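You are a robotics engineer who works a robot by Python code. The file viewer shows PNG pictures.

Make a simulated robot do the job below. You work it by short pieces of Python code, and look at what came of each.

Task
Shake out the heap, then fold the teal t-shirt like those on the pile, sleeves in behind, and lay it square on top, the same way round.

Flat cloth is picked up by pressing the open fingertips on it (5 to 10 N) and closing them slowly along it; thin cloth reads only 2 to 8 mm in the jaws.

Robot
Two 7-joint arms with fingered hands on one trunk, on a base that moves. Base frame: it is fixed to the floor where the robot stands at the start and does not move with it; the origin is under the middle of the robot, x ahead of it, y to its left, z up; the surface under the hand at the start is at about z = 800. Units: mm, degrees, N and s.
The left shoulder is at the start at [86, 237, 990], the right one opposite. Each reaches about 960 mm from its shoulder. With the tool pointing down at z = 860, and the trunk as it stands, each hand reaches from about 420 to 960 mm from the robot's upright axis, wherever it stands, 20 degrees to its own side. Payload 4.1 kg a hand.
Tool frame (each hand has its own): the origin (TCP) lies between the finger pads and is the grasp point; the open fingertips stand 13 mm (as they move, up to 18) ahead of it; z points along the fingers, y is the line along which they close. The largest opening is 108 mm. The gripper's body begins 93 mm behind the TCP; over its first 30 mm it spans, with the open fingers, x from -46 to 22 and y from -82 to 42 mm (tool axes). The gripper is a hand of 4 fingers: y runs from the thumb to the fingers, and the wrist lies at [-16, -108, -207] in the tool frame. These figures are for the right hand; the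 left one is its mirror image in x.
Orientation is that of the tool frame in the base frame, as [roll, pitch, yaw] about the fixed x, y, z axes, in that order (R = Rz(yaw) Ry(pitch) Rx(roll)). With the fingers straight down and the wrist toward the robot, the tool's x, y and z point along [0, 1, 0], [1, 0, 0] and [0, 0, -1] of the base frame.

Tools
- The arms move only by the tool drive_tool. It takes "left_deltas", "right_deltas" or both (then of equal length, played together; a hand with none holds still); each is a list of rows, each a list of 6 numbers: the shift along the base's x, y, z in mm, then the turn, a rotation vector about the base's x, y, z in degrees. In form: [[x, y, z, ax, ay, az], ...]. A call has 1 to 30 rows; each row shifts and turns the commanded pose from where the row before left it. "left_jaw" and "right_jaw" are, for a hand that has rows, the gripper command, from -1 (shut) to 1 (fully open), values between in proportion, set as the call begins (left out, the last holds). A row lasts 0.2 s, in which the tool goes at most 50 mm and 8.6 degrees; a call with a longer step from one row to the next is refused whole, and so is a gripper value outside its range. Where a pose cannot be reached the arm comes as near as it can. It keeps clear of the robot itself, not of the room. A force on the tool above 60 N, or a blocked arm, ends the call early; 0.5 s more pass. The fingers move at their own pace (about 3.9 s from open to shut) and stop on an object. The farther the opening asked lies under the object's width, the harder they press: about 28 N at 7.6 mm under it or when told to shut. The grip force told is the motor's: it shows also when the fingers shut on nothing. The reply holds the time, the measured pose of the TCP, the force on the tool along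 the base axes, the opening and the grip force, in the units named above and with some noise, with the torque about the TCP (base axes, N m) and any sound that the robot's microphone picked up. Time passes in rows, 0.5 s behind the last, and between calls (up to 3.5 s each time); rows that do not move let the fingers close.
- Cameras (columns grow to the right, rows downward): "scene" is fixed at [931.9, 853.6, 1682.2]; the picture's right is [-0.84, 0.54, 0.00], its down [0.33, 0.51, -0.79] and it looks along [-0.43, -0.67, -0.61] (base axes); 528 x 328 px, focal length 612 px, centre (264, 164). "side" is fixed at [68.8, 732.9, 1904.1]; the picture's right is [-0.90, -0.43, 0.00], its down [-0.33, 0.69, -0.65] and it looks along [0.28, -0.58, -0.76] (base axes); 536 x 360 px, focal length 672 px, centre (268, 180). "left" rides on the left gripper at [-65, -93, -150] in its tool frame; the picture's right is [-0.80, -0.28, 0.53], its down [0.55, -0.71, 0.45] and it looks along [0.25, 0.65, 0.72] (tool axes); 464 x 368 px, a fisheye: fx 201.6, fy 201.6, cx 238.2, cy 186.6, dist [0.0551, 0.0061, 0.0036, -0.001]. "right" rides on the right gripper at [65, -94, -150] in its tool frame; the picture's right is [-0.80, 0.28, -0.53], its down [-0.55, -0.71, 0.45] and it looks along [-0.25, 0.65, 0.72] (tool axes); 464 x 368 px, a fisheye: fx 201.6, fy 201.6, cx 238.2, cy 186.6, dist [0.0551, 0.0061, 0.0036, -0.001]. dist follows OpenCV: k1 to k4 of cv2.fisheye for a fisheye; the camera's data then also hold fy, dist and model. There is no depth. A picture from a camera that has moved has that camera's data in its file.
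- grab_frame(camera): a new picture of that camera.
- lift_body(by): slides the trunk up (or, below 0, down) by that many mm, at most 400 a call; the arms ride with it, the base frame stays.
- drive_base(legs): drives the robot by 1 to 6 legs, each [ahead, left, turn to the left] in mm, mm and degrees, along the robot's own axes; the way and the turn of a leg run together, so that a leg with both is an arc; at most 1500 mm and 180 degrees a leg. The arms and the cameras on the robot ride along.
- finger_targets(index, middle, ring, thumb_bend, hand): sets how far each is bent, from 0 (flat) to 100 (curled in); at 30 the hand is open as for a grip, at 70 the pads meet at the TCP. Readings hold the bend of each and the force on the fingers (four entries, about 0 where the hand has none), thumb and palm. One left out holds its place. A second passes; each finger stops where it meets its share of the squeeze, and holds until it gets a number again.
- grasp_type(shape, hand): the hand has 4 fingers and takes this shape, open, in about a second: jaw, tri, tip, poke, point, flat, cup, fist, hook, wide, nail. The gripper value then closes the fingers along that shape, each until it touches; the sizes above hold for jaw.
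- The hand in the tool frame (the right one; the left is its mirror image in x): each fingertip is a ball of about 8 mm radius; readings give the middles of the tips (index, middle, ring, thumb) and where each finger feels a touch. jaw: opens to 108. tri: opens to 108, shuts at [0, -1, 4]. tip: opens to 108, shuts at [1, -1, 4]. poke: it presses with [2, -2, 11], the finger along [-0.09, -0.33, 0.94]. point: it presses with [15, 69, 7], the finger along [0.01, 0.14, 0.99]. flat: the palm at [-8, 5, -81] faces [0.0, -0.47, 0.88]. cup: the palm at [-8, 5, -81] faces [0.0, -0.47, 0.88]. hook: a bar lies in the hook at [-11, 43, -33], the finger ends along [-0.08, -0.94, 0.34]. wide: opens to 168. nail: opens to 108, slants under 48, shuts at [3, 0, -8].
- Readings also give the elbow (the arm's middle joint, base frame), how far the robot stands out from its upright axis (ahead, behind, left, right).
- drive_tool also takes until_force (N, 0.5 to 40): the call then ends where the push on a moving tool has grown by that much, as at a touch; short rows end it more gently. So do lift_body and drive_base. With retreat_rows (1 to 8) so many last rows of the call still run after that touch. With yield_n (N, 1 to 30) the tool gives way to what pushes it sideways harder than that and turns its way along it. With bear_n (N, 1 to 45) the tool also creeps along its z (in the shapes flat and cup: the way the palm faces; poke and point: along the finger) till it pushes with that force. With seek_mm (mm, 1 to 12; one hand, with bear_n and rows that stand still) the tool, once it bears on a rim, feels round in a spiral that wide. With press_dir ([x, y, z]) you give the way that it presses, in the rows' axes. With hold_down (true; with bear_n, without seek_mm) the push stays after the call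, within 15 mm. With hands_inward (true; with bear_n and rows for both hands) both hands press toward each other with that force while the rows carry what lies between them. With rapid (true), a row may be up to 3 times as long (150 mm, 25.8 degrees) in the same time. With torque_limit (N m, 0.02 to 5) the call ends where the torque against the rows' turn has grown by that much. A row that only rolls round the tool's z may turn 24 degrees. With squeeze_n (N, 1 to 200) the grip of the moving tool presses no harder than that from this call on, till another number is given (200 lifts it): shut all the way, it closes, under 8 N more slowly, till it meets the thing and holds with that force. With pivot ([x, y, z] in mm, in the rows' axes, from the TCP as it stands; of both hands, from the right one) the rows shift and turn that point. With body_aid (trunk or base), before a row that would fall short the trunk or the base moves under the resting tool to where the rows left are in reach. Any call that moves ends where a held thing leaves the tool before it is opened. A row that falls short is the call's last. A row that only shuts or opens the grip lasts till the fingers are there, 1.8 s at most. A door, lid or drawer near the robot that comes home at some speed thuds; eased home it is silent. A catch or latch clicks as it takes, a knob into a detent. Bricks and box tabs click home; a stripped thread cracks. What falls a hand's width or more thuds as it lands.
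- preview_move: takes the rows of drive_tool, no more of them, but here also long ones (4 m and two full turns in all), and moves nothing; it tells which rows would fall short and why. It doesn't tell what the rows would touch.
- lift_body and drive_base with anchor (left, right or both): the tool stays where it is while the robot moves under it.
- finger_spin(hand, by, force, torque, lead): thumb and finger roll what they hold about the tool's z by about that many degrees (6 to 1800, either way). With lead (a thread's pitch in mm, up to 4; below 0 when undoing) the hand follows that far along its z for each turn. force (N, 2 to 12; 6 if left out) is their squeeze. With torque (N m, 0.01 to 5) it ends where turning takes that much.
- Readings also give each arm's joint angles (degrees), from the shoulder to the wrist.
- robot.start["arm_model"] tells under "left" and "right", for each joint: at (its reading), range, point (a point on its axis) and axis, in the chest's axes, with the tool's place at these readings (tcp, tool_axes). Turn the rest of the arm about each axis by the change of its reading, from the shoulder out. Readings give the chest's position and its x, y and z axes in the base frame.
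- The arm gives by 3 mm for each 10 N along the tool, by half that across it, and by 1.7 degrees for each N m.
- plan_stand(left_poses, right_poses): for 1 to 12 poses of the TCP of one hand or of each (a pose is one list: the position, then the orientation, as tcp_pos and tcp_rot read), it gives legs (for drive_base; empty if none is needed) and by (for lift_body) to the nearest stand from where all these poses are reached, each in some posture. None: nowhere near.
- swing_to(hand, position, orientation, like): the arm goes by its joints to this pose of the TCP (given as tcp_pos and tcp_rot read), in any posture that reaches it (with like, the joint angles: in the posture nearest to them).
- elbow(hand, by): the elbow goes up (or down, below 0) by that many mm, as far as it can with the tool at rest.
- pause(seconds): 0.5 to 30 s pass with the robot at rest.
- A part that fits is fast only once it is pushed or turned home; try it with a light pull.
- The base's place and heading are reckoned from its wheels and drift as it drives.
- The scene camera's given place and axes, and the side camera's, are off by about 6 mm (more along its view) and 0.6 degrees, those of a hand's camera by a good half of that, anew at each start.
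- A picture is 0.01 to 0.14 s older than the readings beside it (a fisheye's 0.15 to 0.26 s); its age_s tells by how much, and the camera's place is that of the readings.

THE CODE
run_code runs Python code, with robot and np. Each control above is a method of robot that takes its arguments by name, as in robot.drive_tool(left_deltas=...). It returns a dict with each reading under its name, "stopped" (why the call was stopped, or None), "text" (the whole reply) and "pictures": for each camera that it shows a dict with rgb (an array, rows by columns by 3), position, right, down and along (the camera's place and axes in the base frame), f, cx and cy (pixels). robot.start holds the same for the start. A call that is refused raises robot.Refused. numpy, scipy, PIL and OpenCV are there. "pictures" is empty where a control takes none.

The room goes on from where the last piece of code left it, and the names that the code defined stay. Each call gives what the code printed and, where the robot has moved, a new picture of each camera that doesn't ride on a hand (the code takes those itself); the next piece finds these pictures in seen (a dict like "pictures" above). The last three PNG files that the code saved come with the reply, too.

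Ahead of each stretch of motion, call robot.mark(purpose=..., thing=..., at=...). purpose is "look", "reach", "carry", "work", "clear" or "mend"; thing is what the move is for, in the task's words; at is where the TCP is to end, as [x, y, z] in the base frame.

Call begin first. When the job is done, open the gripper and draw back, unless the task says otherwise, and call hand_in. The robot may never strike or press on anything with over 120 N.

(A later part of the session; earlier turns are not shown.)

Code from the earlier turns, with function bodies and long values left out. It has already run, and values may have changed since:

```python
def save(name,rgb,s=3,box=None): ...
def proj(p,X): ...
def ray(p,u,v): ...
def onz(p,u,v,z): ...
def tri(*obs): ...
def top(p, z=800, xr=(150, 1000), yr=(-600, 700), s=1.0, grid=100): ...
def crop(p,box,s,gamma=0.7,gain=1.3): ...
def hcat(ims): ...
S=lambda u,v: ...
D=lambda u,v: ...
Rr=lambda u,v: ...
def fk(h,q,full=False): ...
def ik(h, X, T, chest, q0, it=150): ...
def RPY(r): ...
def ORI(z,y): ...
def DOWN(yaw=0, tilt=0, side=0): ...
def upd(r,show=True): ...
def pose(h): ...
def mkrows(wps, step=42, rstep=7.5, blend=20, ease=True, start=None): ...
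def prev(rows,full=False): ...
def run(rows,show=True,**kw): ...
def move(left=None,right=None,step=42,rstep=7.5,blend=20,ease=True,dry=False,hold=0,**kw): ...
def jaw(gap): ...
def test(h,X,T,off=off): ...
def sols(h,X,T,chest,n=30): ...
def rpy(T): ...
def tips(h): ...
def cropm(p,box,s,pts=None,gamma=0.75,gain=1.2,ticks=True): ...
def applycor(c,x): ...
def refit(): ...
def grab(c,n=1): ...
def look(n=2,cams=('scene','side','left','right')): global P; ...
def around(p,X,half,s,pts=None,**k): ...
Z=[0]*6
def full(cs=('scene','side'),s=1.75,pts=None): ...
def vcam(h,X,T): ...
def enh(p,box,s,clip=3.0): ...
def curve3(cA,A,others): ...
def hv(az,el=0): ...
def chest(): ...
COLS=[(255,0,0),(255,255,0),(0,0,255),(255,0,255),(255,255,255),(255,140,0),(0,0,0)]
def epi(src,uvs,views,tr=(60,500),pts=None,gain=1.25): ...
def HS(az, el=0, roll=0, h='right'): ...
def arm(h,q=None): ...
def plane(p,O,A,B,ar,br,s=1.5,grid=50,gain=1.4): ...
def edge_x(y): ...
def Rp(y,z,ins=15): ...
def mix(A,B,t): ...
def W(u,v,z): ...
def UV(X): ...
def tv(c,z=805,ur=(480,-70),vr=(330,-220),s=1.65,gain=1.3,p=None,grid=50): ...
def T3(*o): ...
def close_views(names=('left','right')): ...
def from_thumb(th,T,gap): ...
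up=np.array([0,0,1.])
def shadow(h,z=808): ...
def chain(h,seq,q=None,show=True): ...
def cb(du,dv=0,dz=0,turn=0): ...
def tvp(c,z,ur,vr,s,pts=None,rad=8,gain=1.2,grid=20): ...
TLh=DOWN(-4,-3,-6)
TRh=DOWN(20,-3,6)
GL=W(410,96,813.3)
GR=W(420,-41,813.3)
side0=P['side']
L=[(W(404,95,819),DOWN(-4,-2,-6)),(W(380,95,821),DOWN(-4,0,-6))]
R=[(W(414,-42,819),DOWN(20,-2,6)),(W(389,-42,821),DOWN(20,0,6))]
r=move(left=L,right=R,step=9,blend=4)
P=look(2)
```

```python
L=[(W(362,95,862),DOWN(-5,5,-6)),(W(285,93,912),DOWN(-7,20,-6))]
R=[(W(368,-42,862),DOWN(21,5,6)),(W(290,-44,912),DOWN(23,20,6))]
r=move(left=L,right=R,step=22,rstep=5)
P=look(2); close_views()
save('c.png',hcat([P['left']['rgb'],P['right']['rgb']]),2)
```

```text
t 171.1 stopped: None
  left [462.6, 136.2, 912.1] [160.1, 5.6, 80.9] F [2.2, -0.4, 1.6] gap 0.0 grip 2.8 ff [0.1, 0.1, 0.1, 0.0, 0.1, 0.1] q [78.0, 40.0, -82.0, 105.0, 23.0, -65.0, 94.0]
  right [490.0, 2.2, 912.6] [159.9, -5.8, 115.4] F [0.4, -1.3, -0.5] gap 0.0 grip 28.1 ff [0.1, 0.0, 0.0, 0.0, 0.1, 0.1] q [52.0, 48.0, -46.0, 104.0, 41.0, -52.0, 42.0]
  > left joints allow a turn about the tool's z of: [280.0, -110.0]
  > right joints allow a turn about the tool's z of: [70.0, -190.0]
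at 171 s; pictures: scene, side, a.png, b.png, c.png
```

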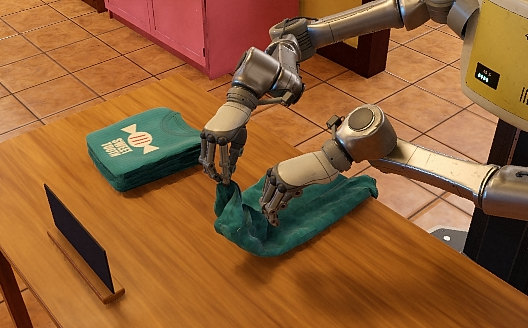

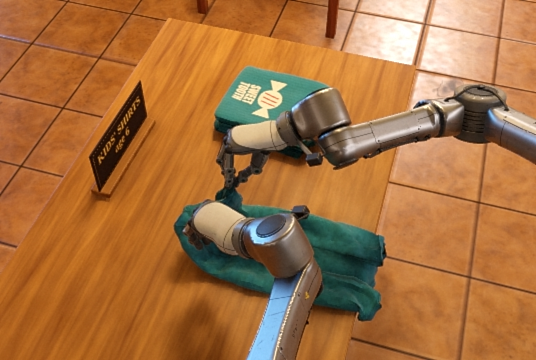

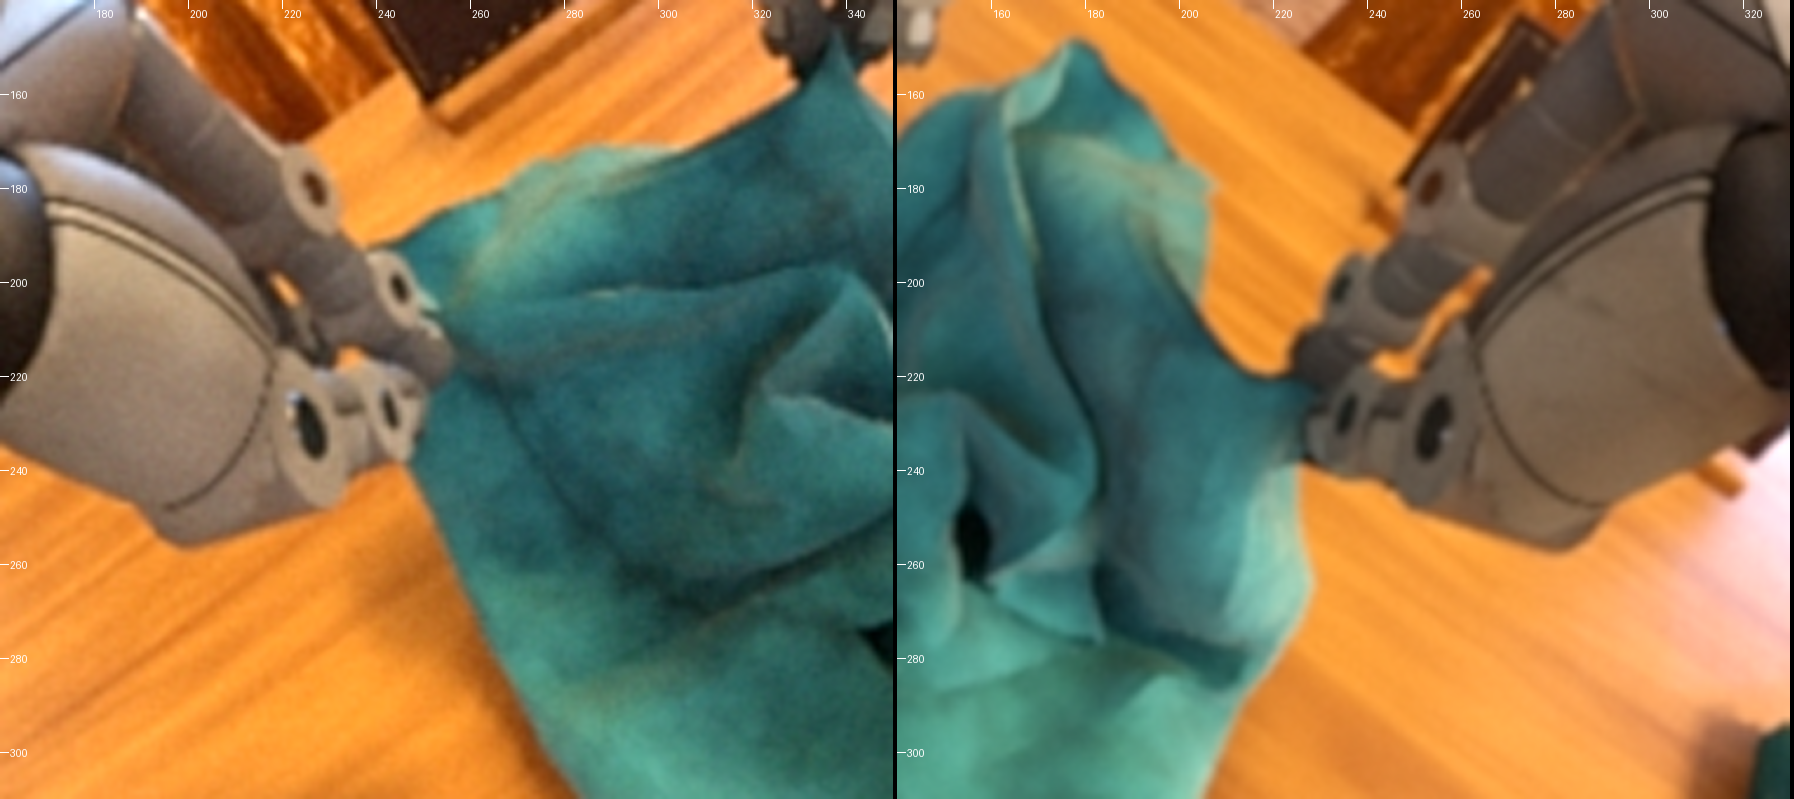

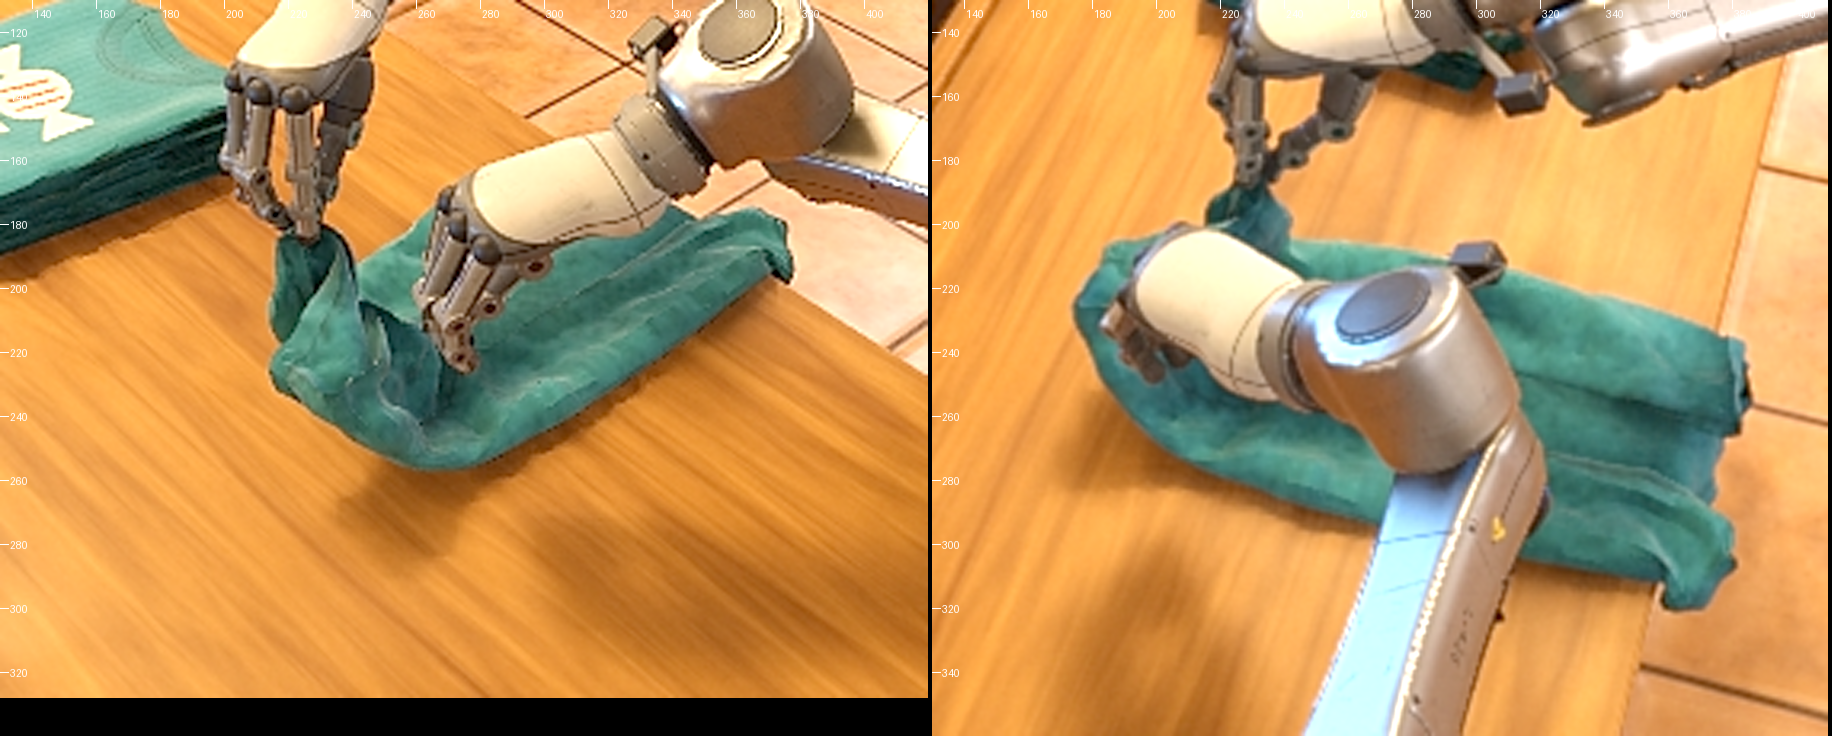

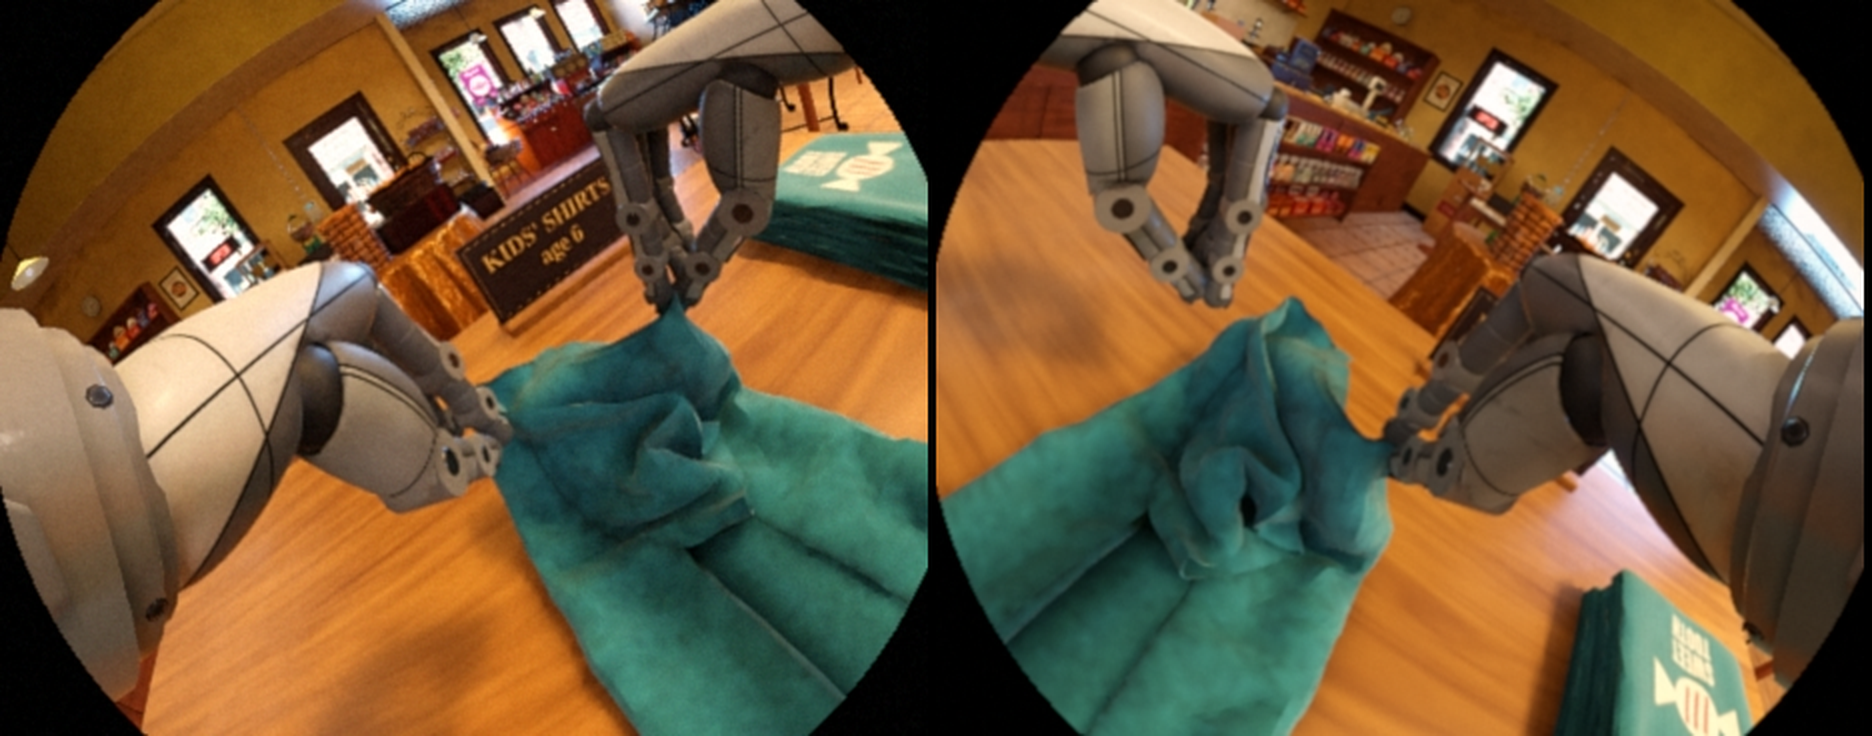

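```python
P=look(4)
save('a.png',hcat([cropm(P['left'],(220,135,400,310),5,None,0.7,1.4),cropm(P['right'],(80,130,260,305),5,None,0.7,1.4)]),1)
save('b.png',hcat([cropm(P['scene'],(200,165,310,270),8,None,0.7,1.6),cropm(P['side'],(165,170,275,290),7,None,0.7,1.6)]),1)
for h in ('left','right'):
    print(h,UV(pose(h)[0]),[UV(t).tolist() for t in tips(h)])
```

```text
left [284.6  92.8 912.1] [[289.1, 80.3, 910.5], [288.4, 103.2, 908.5], [297.2, 118.3, 910.3], [282.8, 91.0, 910.8]]
right [290.7 -43.8 912.6] [[292.5, -33.4, 910.2], [293.6, -56.5, 907.6], [297.0, -70.8, 908.8], [283.3, -45.4, 906.3]]
at 171 s; pictures: a.png, b.png
```

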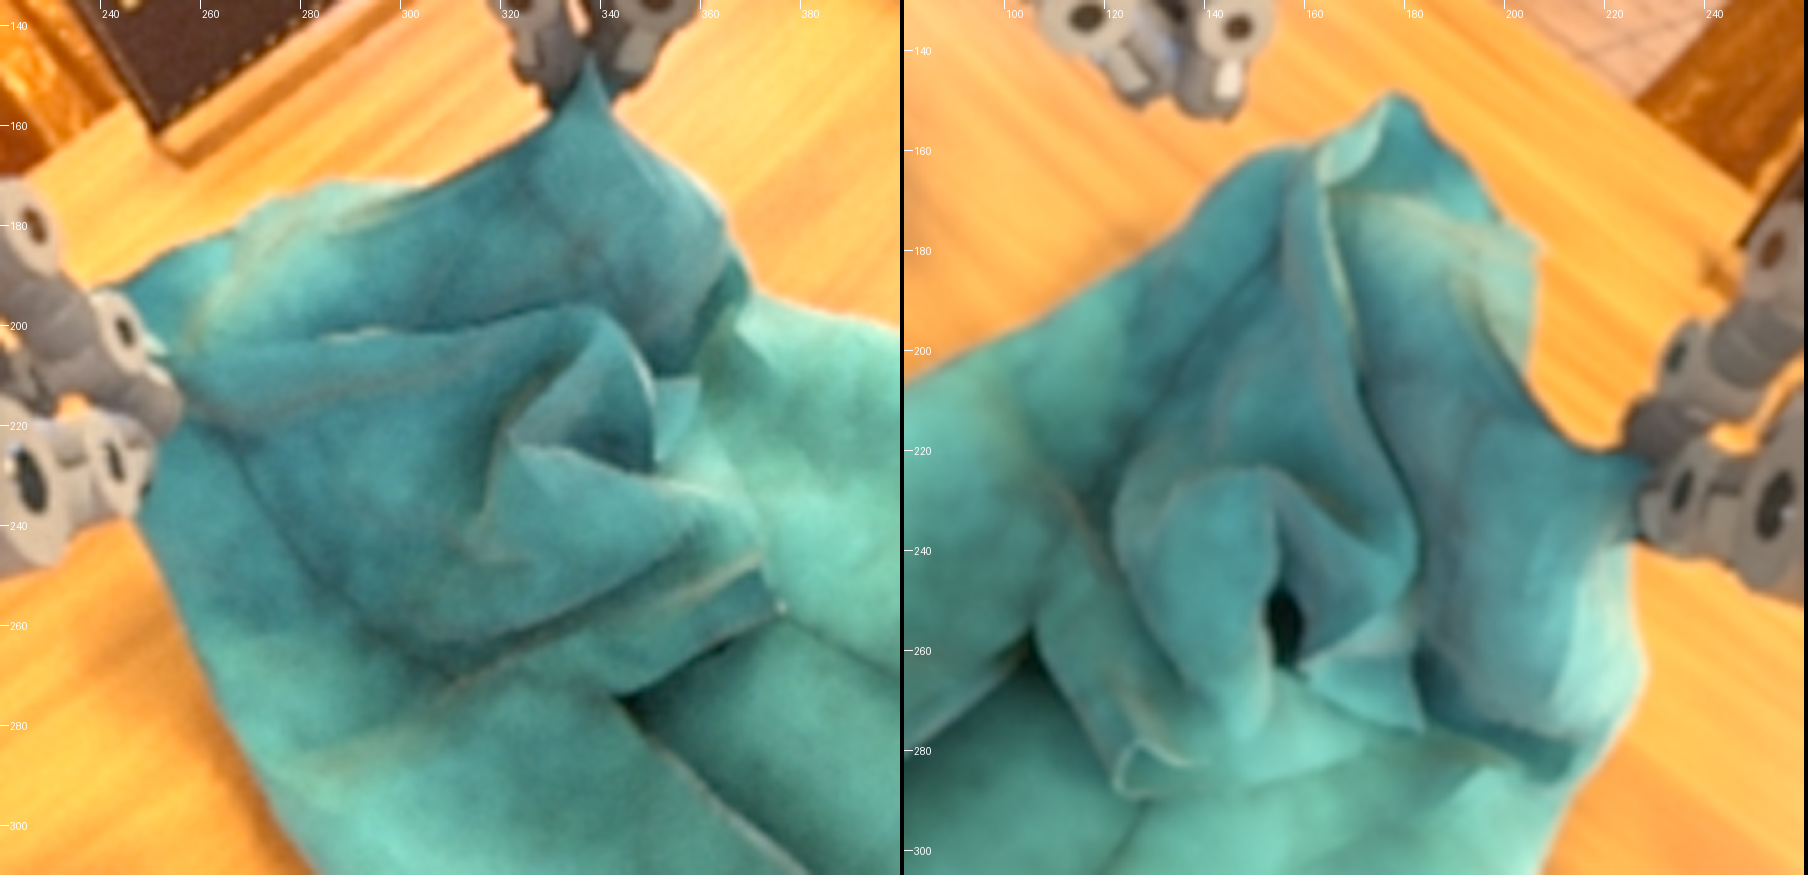

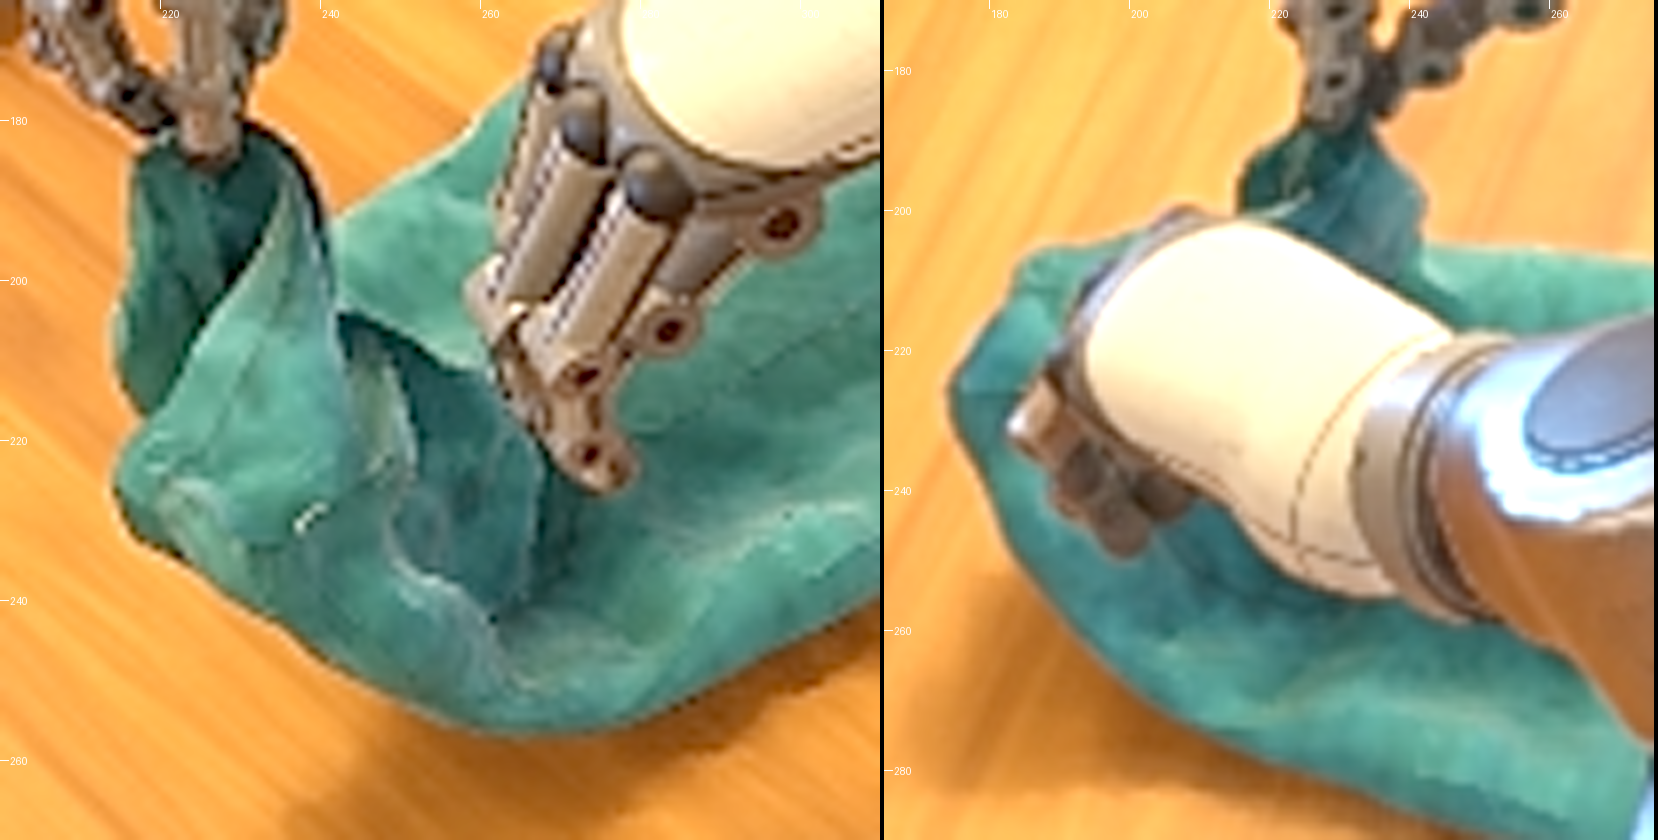

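```python
uvs=[(178,148.5),(163,163),(207,179),(182,240),(153,159)]
ims=epi('right',uvs,[('right',(130,130,240,260),6),('left',(215,150,365,280),6)],tr=(120,380))
save('a.png',hcat(ims),1)
ims=epi('right',uvs,[('scene',(200,165,310,270),8),('side',(165,170,275,290),7)],tr=(120,380),gain=1.6)
save('b.png',hcat(ims),1)
print(COLS)
```

```text
[(255, 0, 0), (255, 255, 0), (0, 0, 255), (255, 0, 255), (255, 255, 255), (255, 140, 0), (0, 0, 0)]
at 171 s; pictures: a.png, b.png
```

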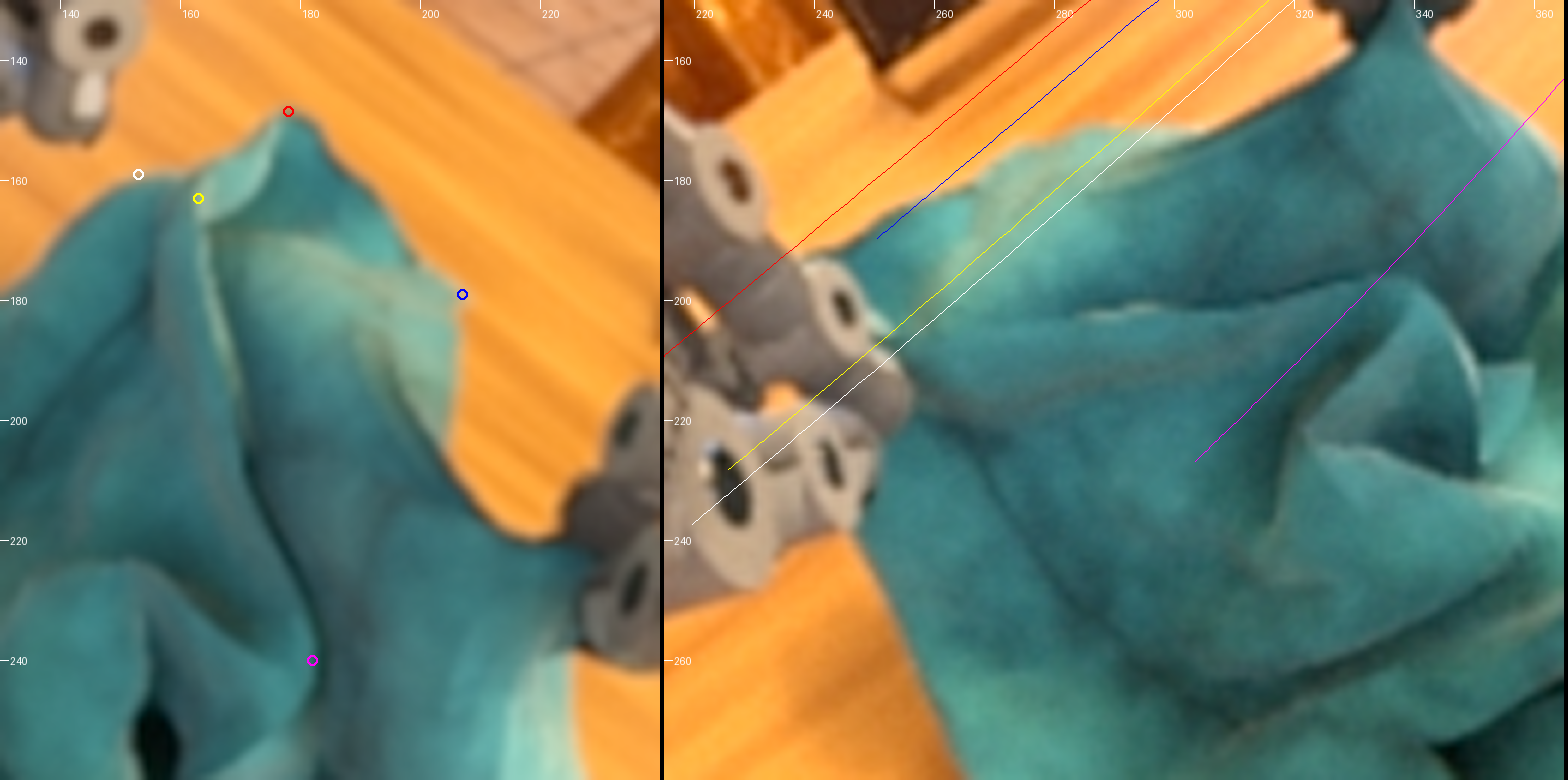

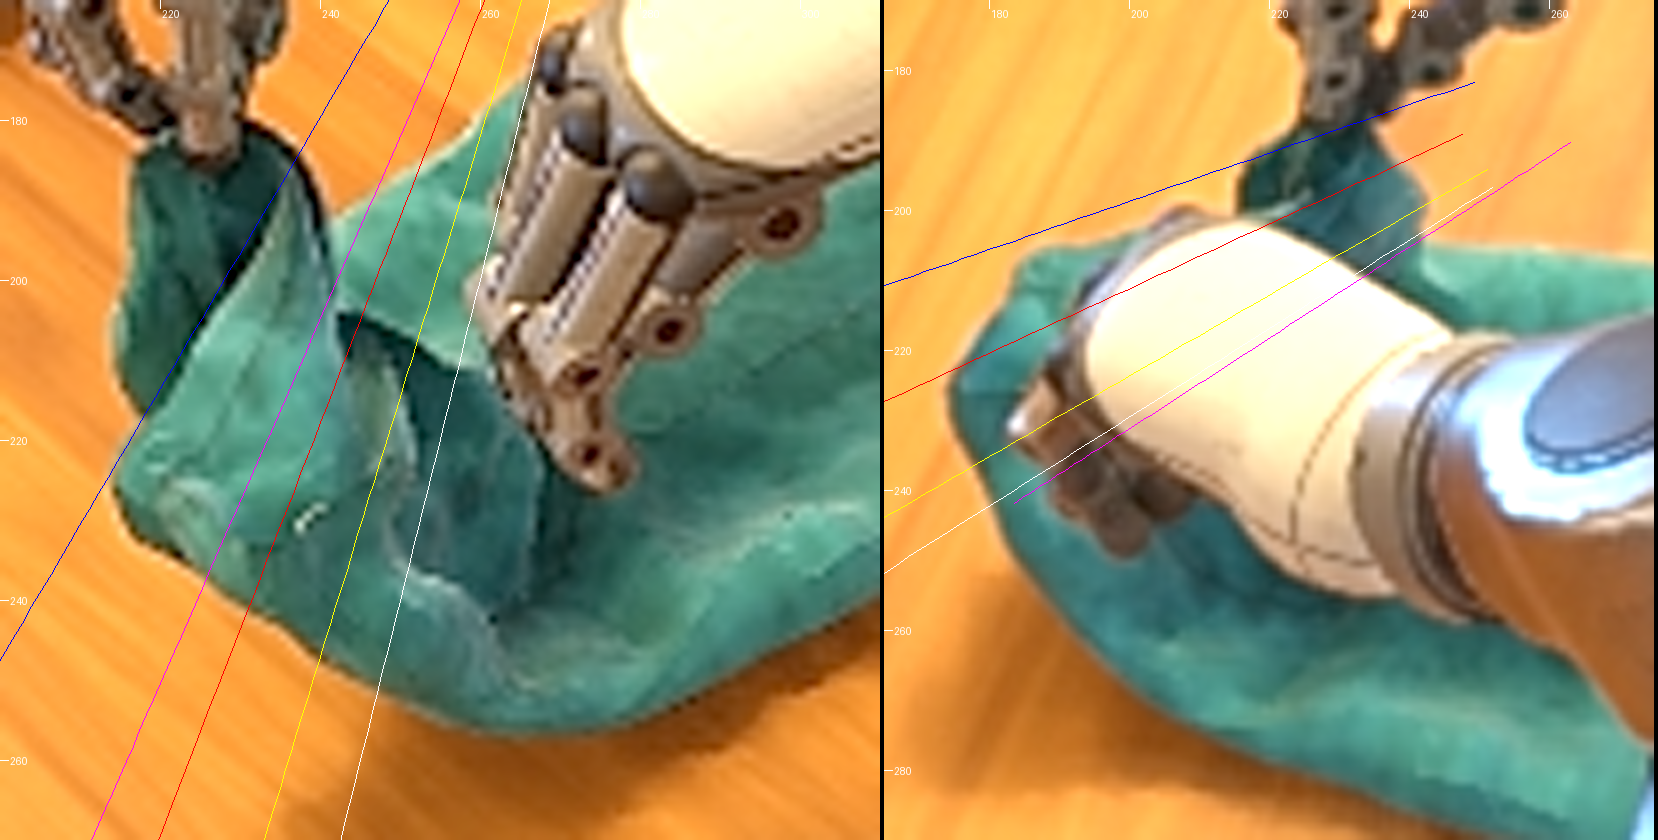

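```python
A=T3(('right',178,148.5),('left',234,193))
A2=T3(('right',178,148.5),('scene',234.5,231))
B=T3(('right',163,163),('left',251,206))
B2=T3(('right',163,163),('scene',245,230))
C=T3(('right',207,179),('scene',215,222))
D=T3(('right',182,240),('left',335,196))
E=T3(('right',153,159),('left',250,213))
E2=T3(('right',153,159),('scene',251,236))
pts=np.array([A,A2,B,B2,C,D,E,E2])
save('a.png',hcat([cropm(P['scene'],(200,165,310,270),8,pts,0.7,1.6),cropm(P['side'],(165,170,275,290),7,pts,0.7,1.6)]),1)
```

```text
[359.5  75.1 901.6] [539.3 130.4 901.6] [[0.1, -0.2], [0.1, 0.1]]
[360.8  75.4 900.8] [540.6 130.9 900.8] [[0.3, 0.0], [0.2, 0.1]]
[327.3  69.8 891.6] [508.4 120.1 891.6] [[0.2, -0.3], [0.3, 0.3]]
[334.9  73.7 885.7] [515.2 125.2 885.7] [[0.2, 0.0], [0.1, 0.1]]
[364.7  20.8 888.3] [553.   77.6 888.3] [[0.1, 0.0], [0.0, 0.1]]
[278.   -8.6 864.7] [471.9  35.  864.7] [[-0.1, 0.1], [-0.1, -0.1]]
[312.8  76.3 896.6] [493.  124.3 896.6] [[-0.2, 0.3], [-0.3, -0.3]]
[334.   89.5 881. ] [511.9 140.6 881. ] [[0.1, 0.0], [0.0, 0.0]]
at 171 s; pictures: a.png
```

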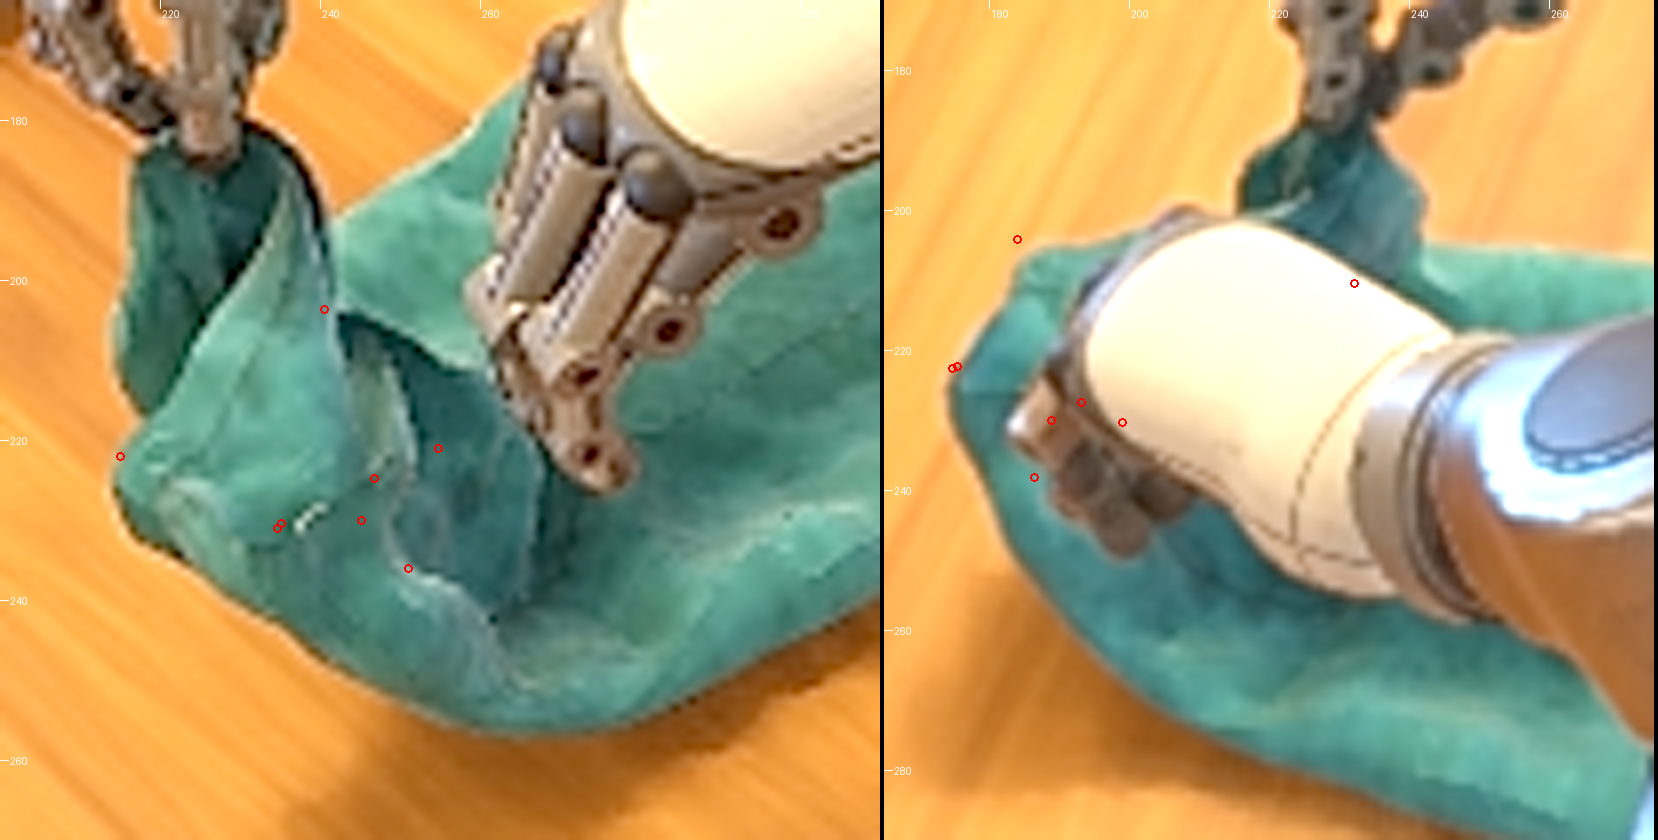

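```python
r=upd(robot.pause(seconds=0.6))
P=look(3)
save('a.png',hcat([cropm(P['left'],(220,135,400,310),5,None,0.7,1.4),cropm(P['right'],(80,130,260,305),5,None,0.7,1.4)]),1)
save('b.png',hcat([cropm(P['scene'],(200,165,310,270),8,None,0.7,1.6),cropm(P['side'],(165,170,275,290),7,None,0.7,1.6)]),1)
for h in ('left','right'):
    print(h,UV(pose(h)[0]),[UV(t).tolist() for t in tips(h)])
print(r['text'])
```

```text
t 172.0 stopped: None
  left [462.6, 136.2, 912.1] [160.1, 5.6, 80.9] F [2.1, -0.5, 1.6] gap 0.0 grip 3.2 ff [0.0, 0.0, 0.0, 0.0, 0.0, 0.1] q [78.0, 40.0, -82.0, 105.0, 23.0, -65.0, 94.0]
  right [489.9, 2.0, 912.5] [159.9, -5.7, 115.4] F [0.3, -1.3, -0.5] gap 0.0 grip 28.0 ff [0.0, 0.1, 0.0, 0.0, 0.0, 0.1] q [52.0, 48.0, -46.0, 104.0, 41.0, -52.0, 42.0]
left [284.6  92.8 912.1] [[287.9, 80.7, 910.6], [292.1, 100.7, 908.6], [297.2, 118.3, 910.3], [280.9, 91.3, 909.7]]
right [290.6 -44.  912.5] [[292.3, -33.6, 910.1], [293.5, -56.7, 907.5], [296.9, -71.0, 908.7], [283.1, -45.5, 906.2]]
time: 172.0
left_tcp_pos: [462.6, 136.2, 912.1]
left_tcp_rot: [160.1, 5.6, 80.9]
left_force: [2.1, -0.5, 1.6]
left_mean force: [2.18, -0.47, 1.6]
left_torque: [0.13, 0.26, -0.27]
left_finger_gap: 0.0
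left_grip_force: 3.2
left_shape: jaw
left_bend: [69.0, 71.0, 71.0, 68.0]
left_finger forces: [0.0, 0.0, 0.0, 0.0, 0.0, 0.1]
left_fingertips: [[-10.3, 5.6, 4.7], [10.1, 3.5, 4.0], [28.2, 4.1, 0.5], [-2.4, -3.8, 1.4]]
left_joint angles: [77.6, 40.4, -82.3, 105.1, 23.4, -65.0, 94.4]
left_elbow: [172.0, 514.0, 1085.0]
right_tcp_pos: [489.9, 2.0, 912.5]
right_tcp_rot: [159.9, -5.7, 115.4]
right_force: [0.3, -1.3, -0.5]
right_mean force: [0.34, -1.24, -0.44]
right_torque: [0.12, 0.0, -0.06]
right_finger_gap: 0.0
right_grip_force: 28.0
right_shape: jaw
right_bend: [70.0, 72.0, 72.0, 68.0]
right_finger forces: [0.0, 0.1, 0.0, 0.0, 0.0, 0.1]
right_fingertips: [[9.2, 3.2, 4.7], [-13.4, -2.0, 3.2], [-27.9, -1.8, 0.4], [0.0, -9.3, 3.3]]
right_joint angles: [52.0, 47.8, -45.8, 103.8, 40.9, -52.1, 42.5]
right_elbow: [97.0, -321.0, 979.0]
trunk travel left (down, up): [-610.0, 330.0]
robot x, y, heading: [-271.5, 138.6, 0.4]
stands out: [800.0, 290.0, 440.0, 540.0]
chest position: [-268.6, 138.2, 1103.1]
chest axes: [[1.0, 0.0044, -0.0049], [-0.0044, 1.0, 0.0006], [0.0049, -0.0006, 1.0]]
at 172 s; pictures: scene, side, a.png, b.png
```

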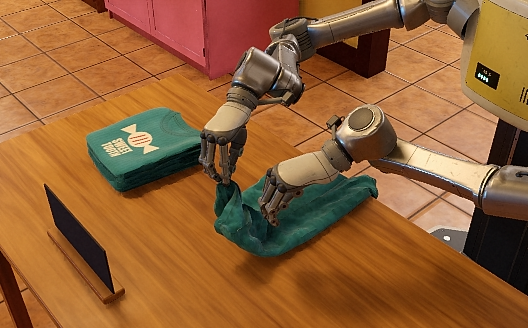

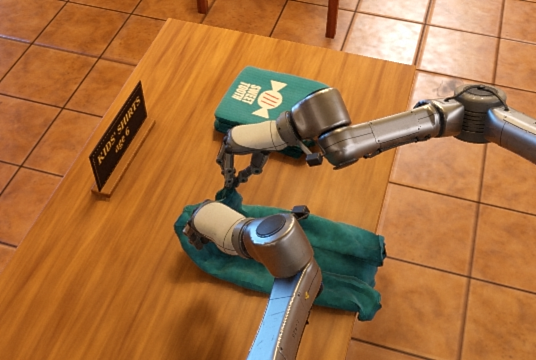

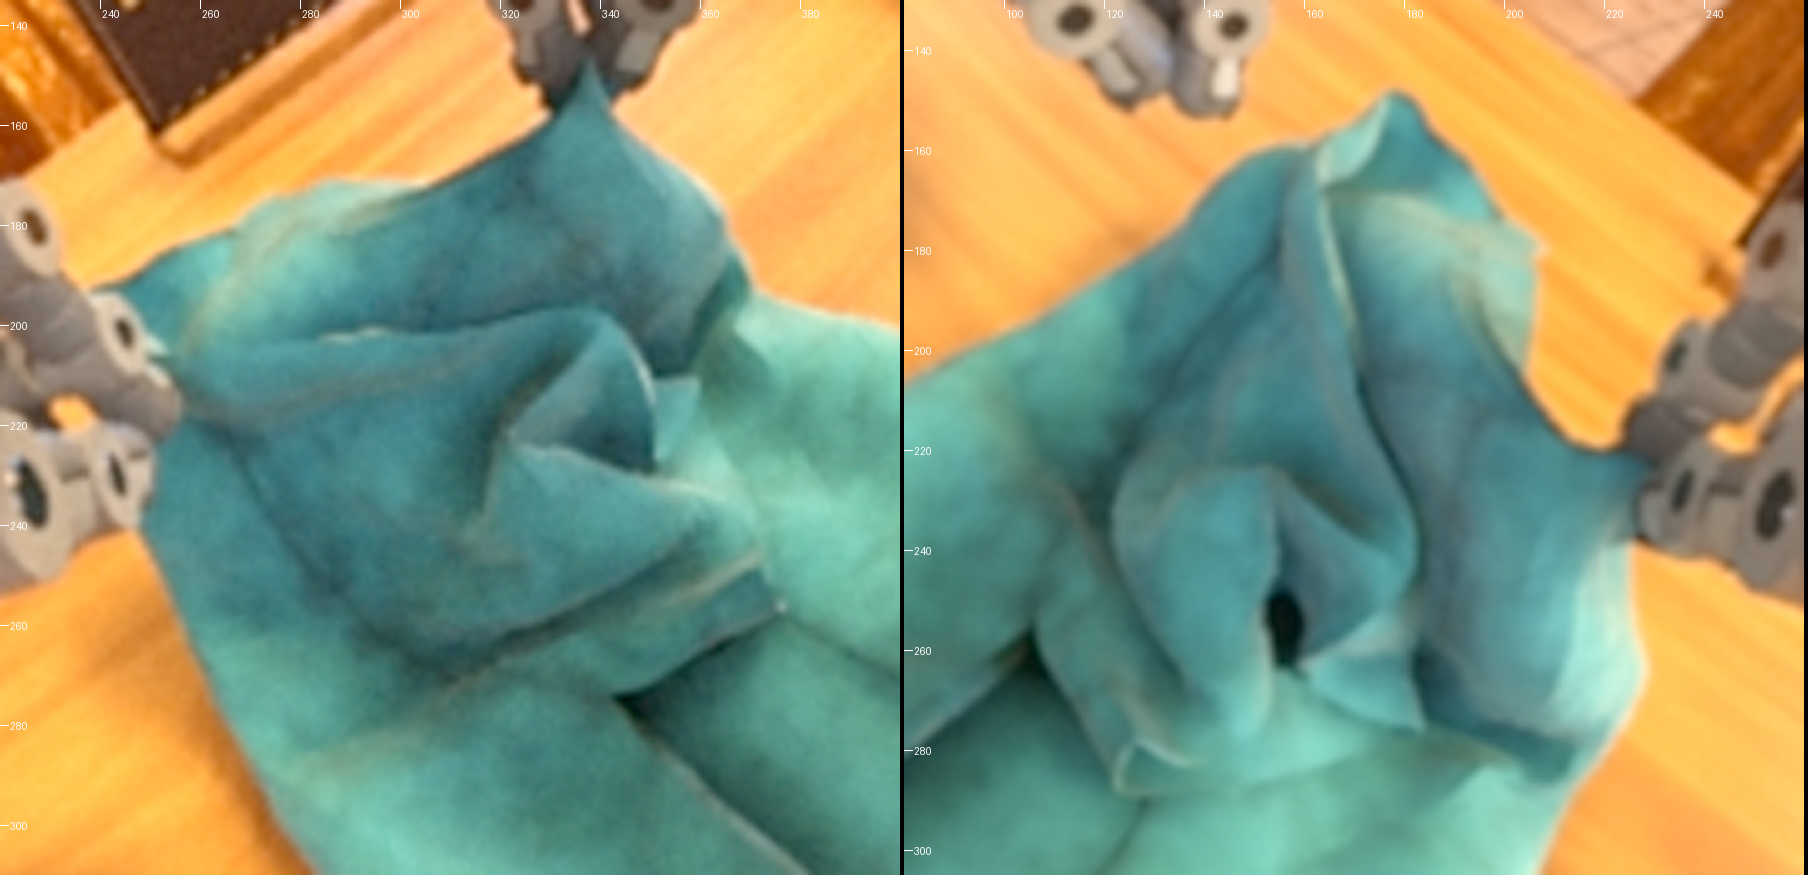

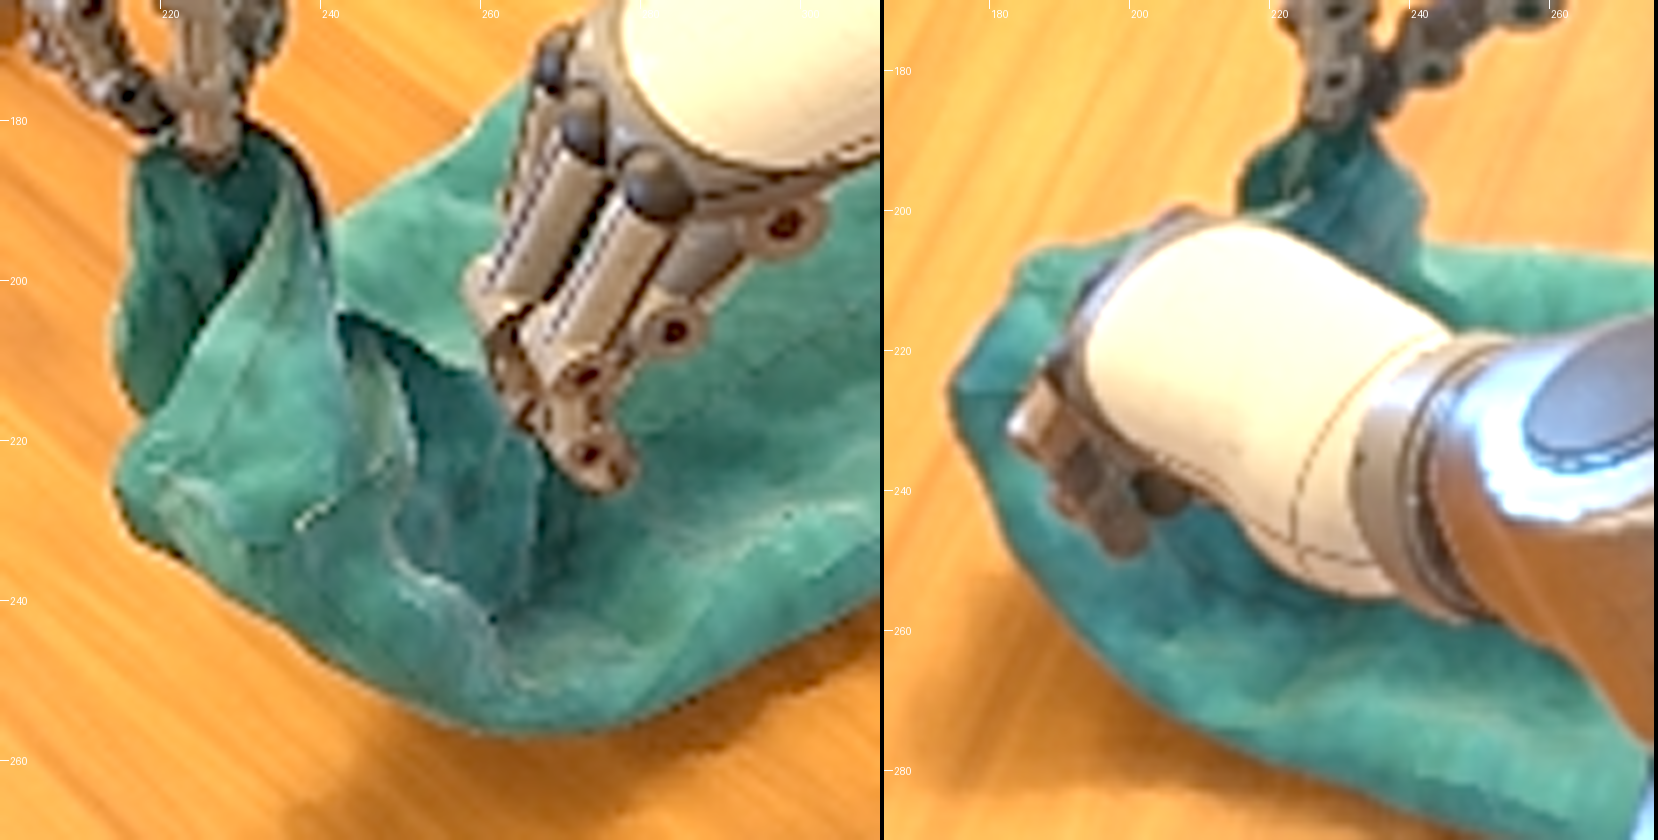

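```python
robot.mark(purpose='mend',thing='left shoulder corner of the teal t-shirt, which slipped out',at=[float(x) for x in W(348,68,888)])
TLm=DOWN(-25,8,-6)
r=move(left=[(W(295,90,945),DOWN(-12,16,-6)),(W(345,70,945),TLm)],step=16,rstep=4,left_jaw=jaw(64),hold=2)
P=look(3)
def below(h,z):
    t=tips(h).copy(); t[:,2]=z; return t
pts=np.vstack([below('left',885)])
save('a.png',hcat([cropm(P['left'],(180,150,380,345),4.5,np.array([A,B,B2,C,D]),0.7,1.4),cropm(P['right'],(80,110,260,305),4.5,pts,0.7,1.4)]),1)
save('b.png',hcat([cropm(P['scene'],(190,155,310,270),7,pts,0.7,1.6),cropm(P['side'],(155,170,275,290),7,pts,0.7,1.6)]),1)
print([UV(t).tolist() for t in tips('left')])
```

```text
t 174.5 stopped: None
  left [526.0, 123.0, 944.9] [171.7, 5.9, 64.3] F [2.6, -0.8, -0.1] gap 65.6 grip 0.0 ff [0.1, 0.0, 0.0, 0.0, 0.0, 0.1] q [90.0, 38.0, -84.0, 84.0, 64.0, -44.0, 57.0]
  right [490.0, 1.8, 912.5] [159.9, -5.8, 115.4] F [-0.1, 0.6, -1.3] gap 0.0 grip 28.1 ff [0.0, 0.1, 0.1, 0.1, 0.1, 0.0] q [52.0, 48.0, -46.0, 104.0, 41.0, -52.0, 42.0]
  > left joints allow a turn about the tool's z of: [70.0, -100.0]
[[373.6, 39.9, 946.6], [384.1, 54.4, 946.3], [393.7, 71.6, 948.2], [314.4, 94.5, 935.5]]
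at 174 s; pictures: scene, side, a.png, b.png
```

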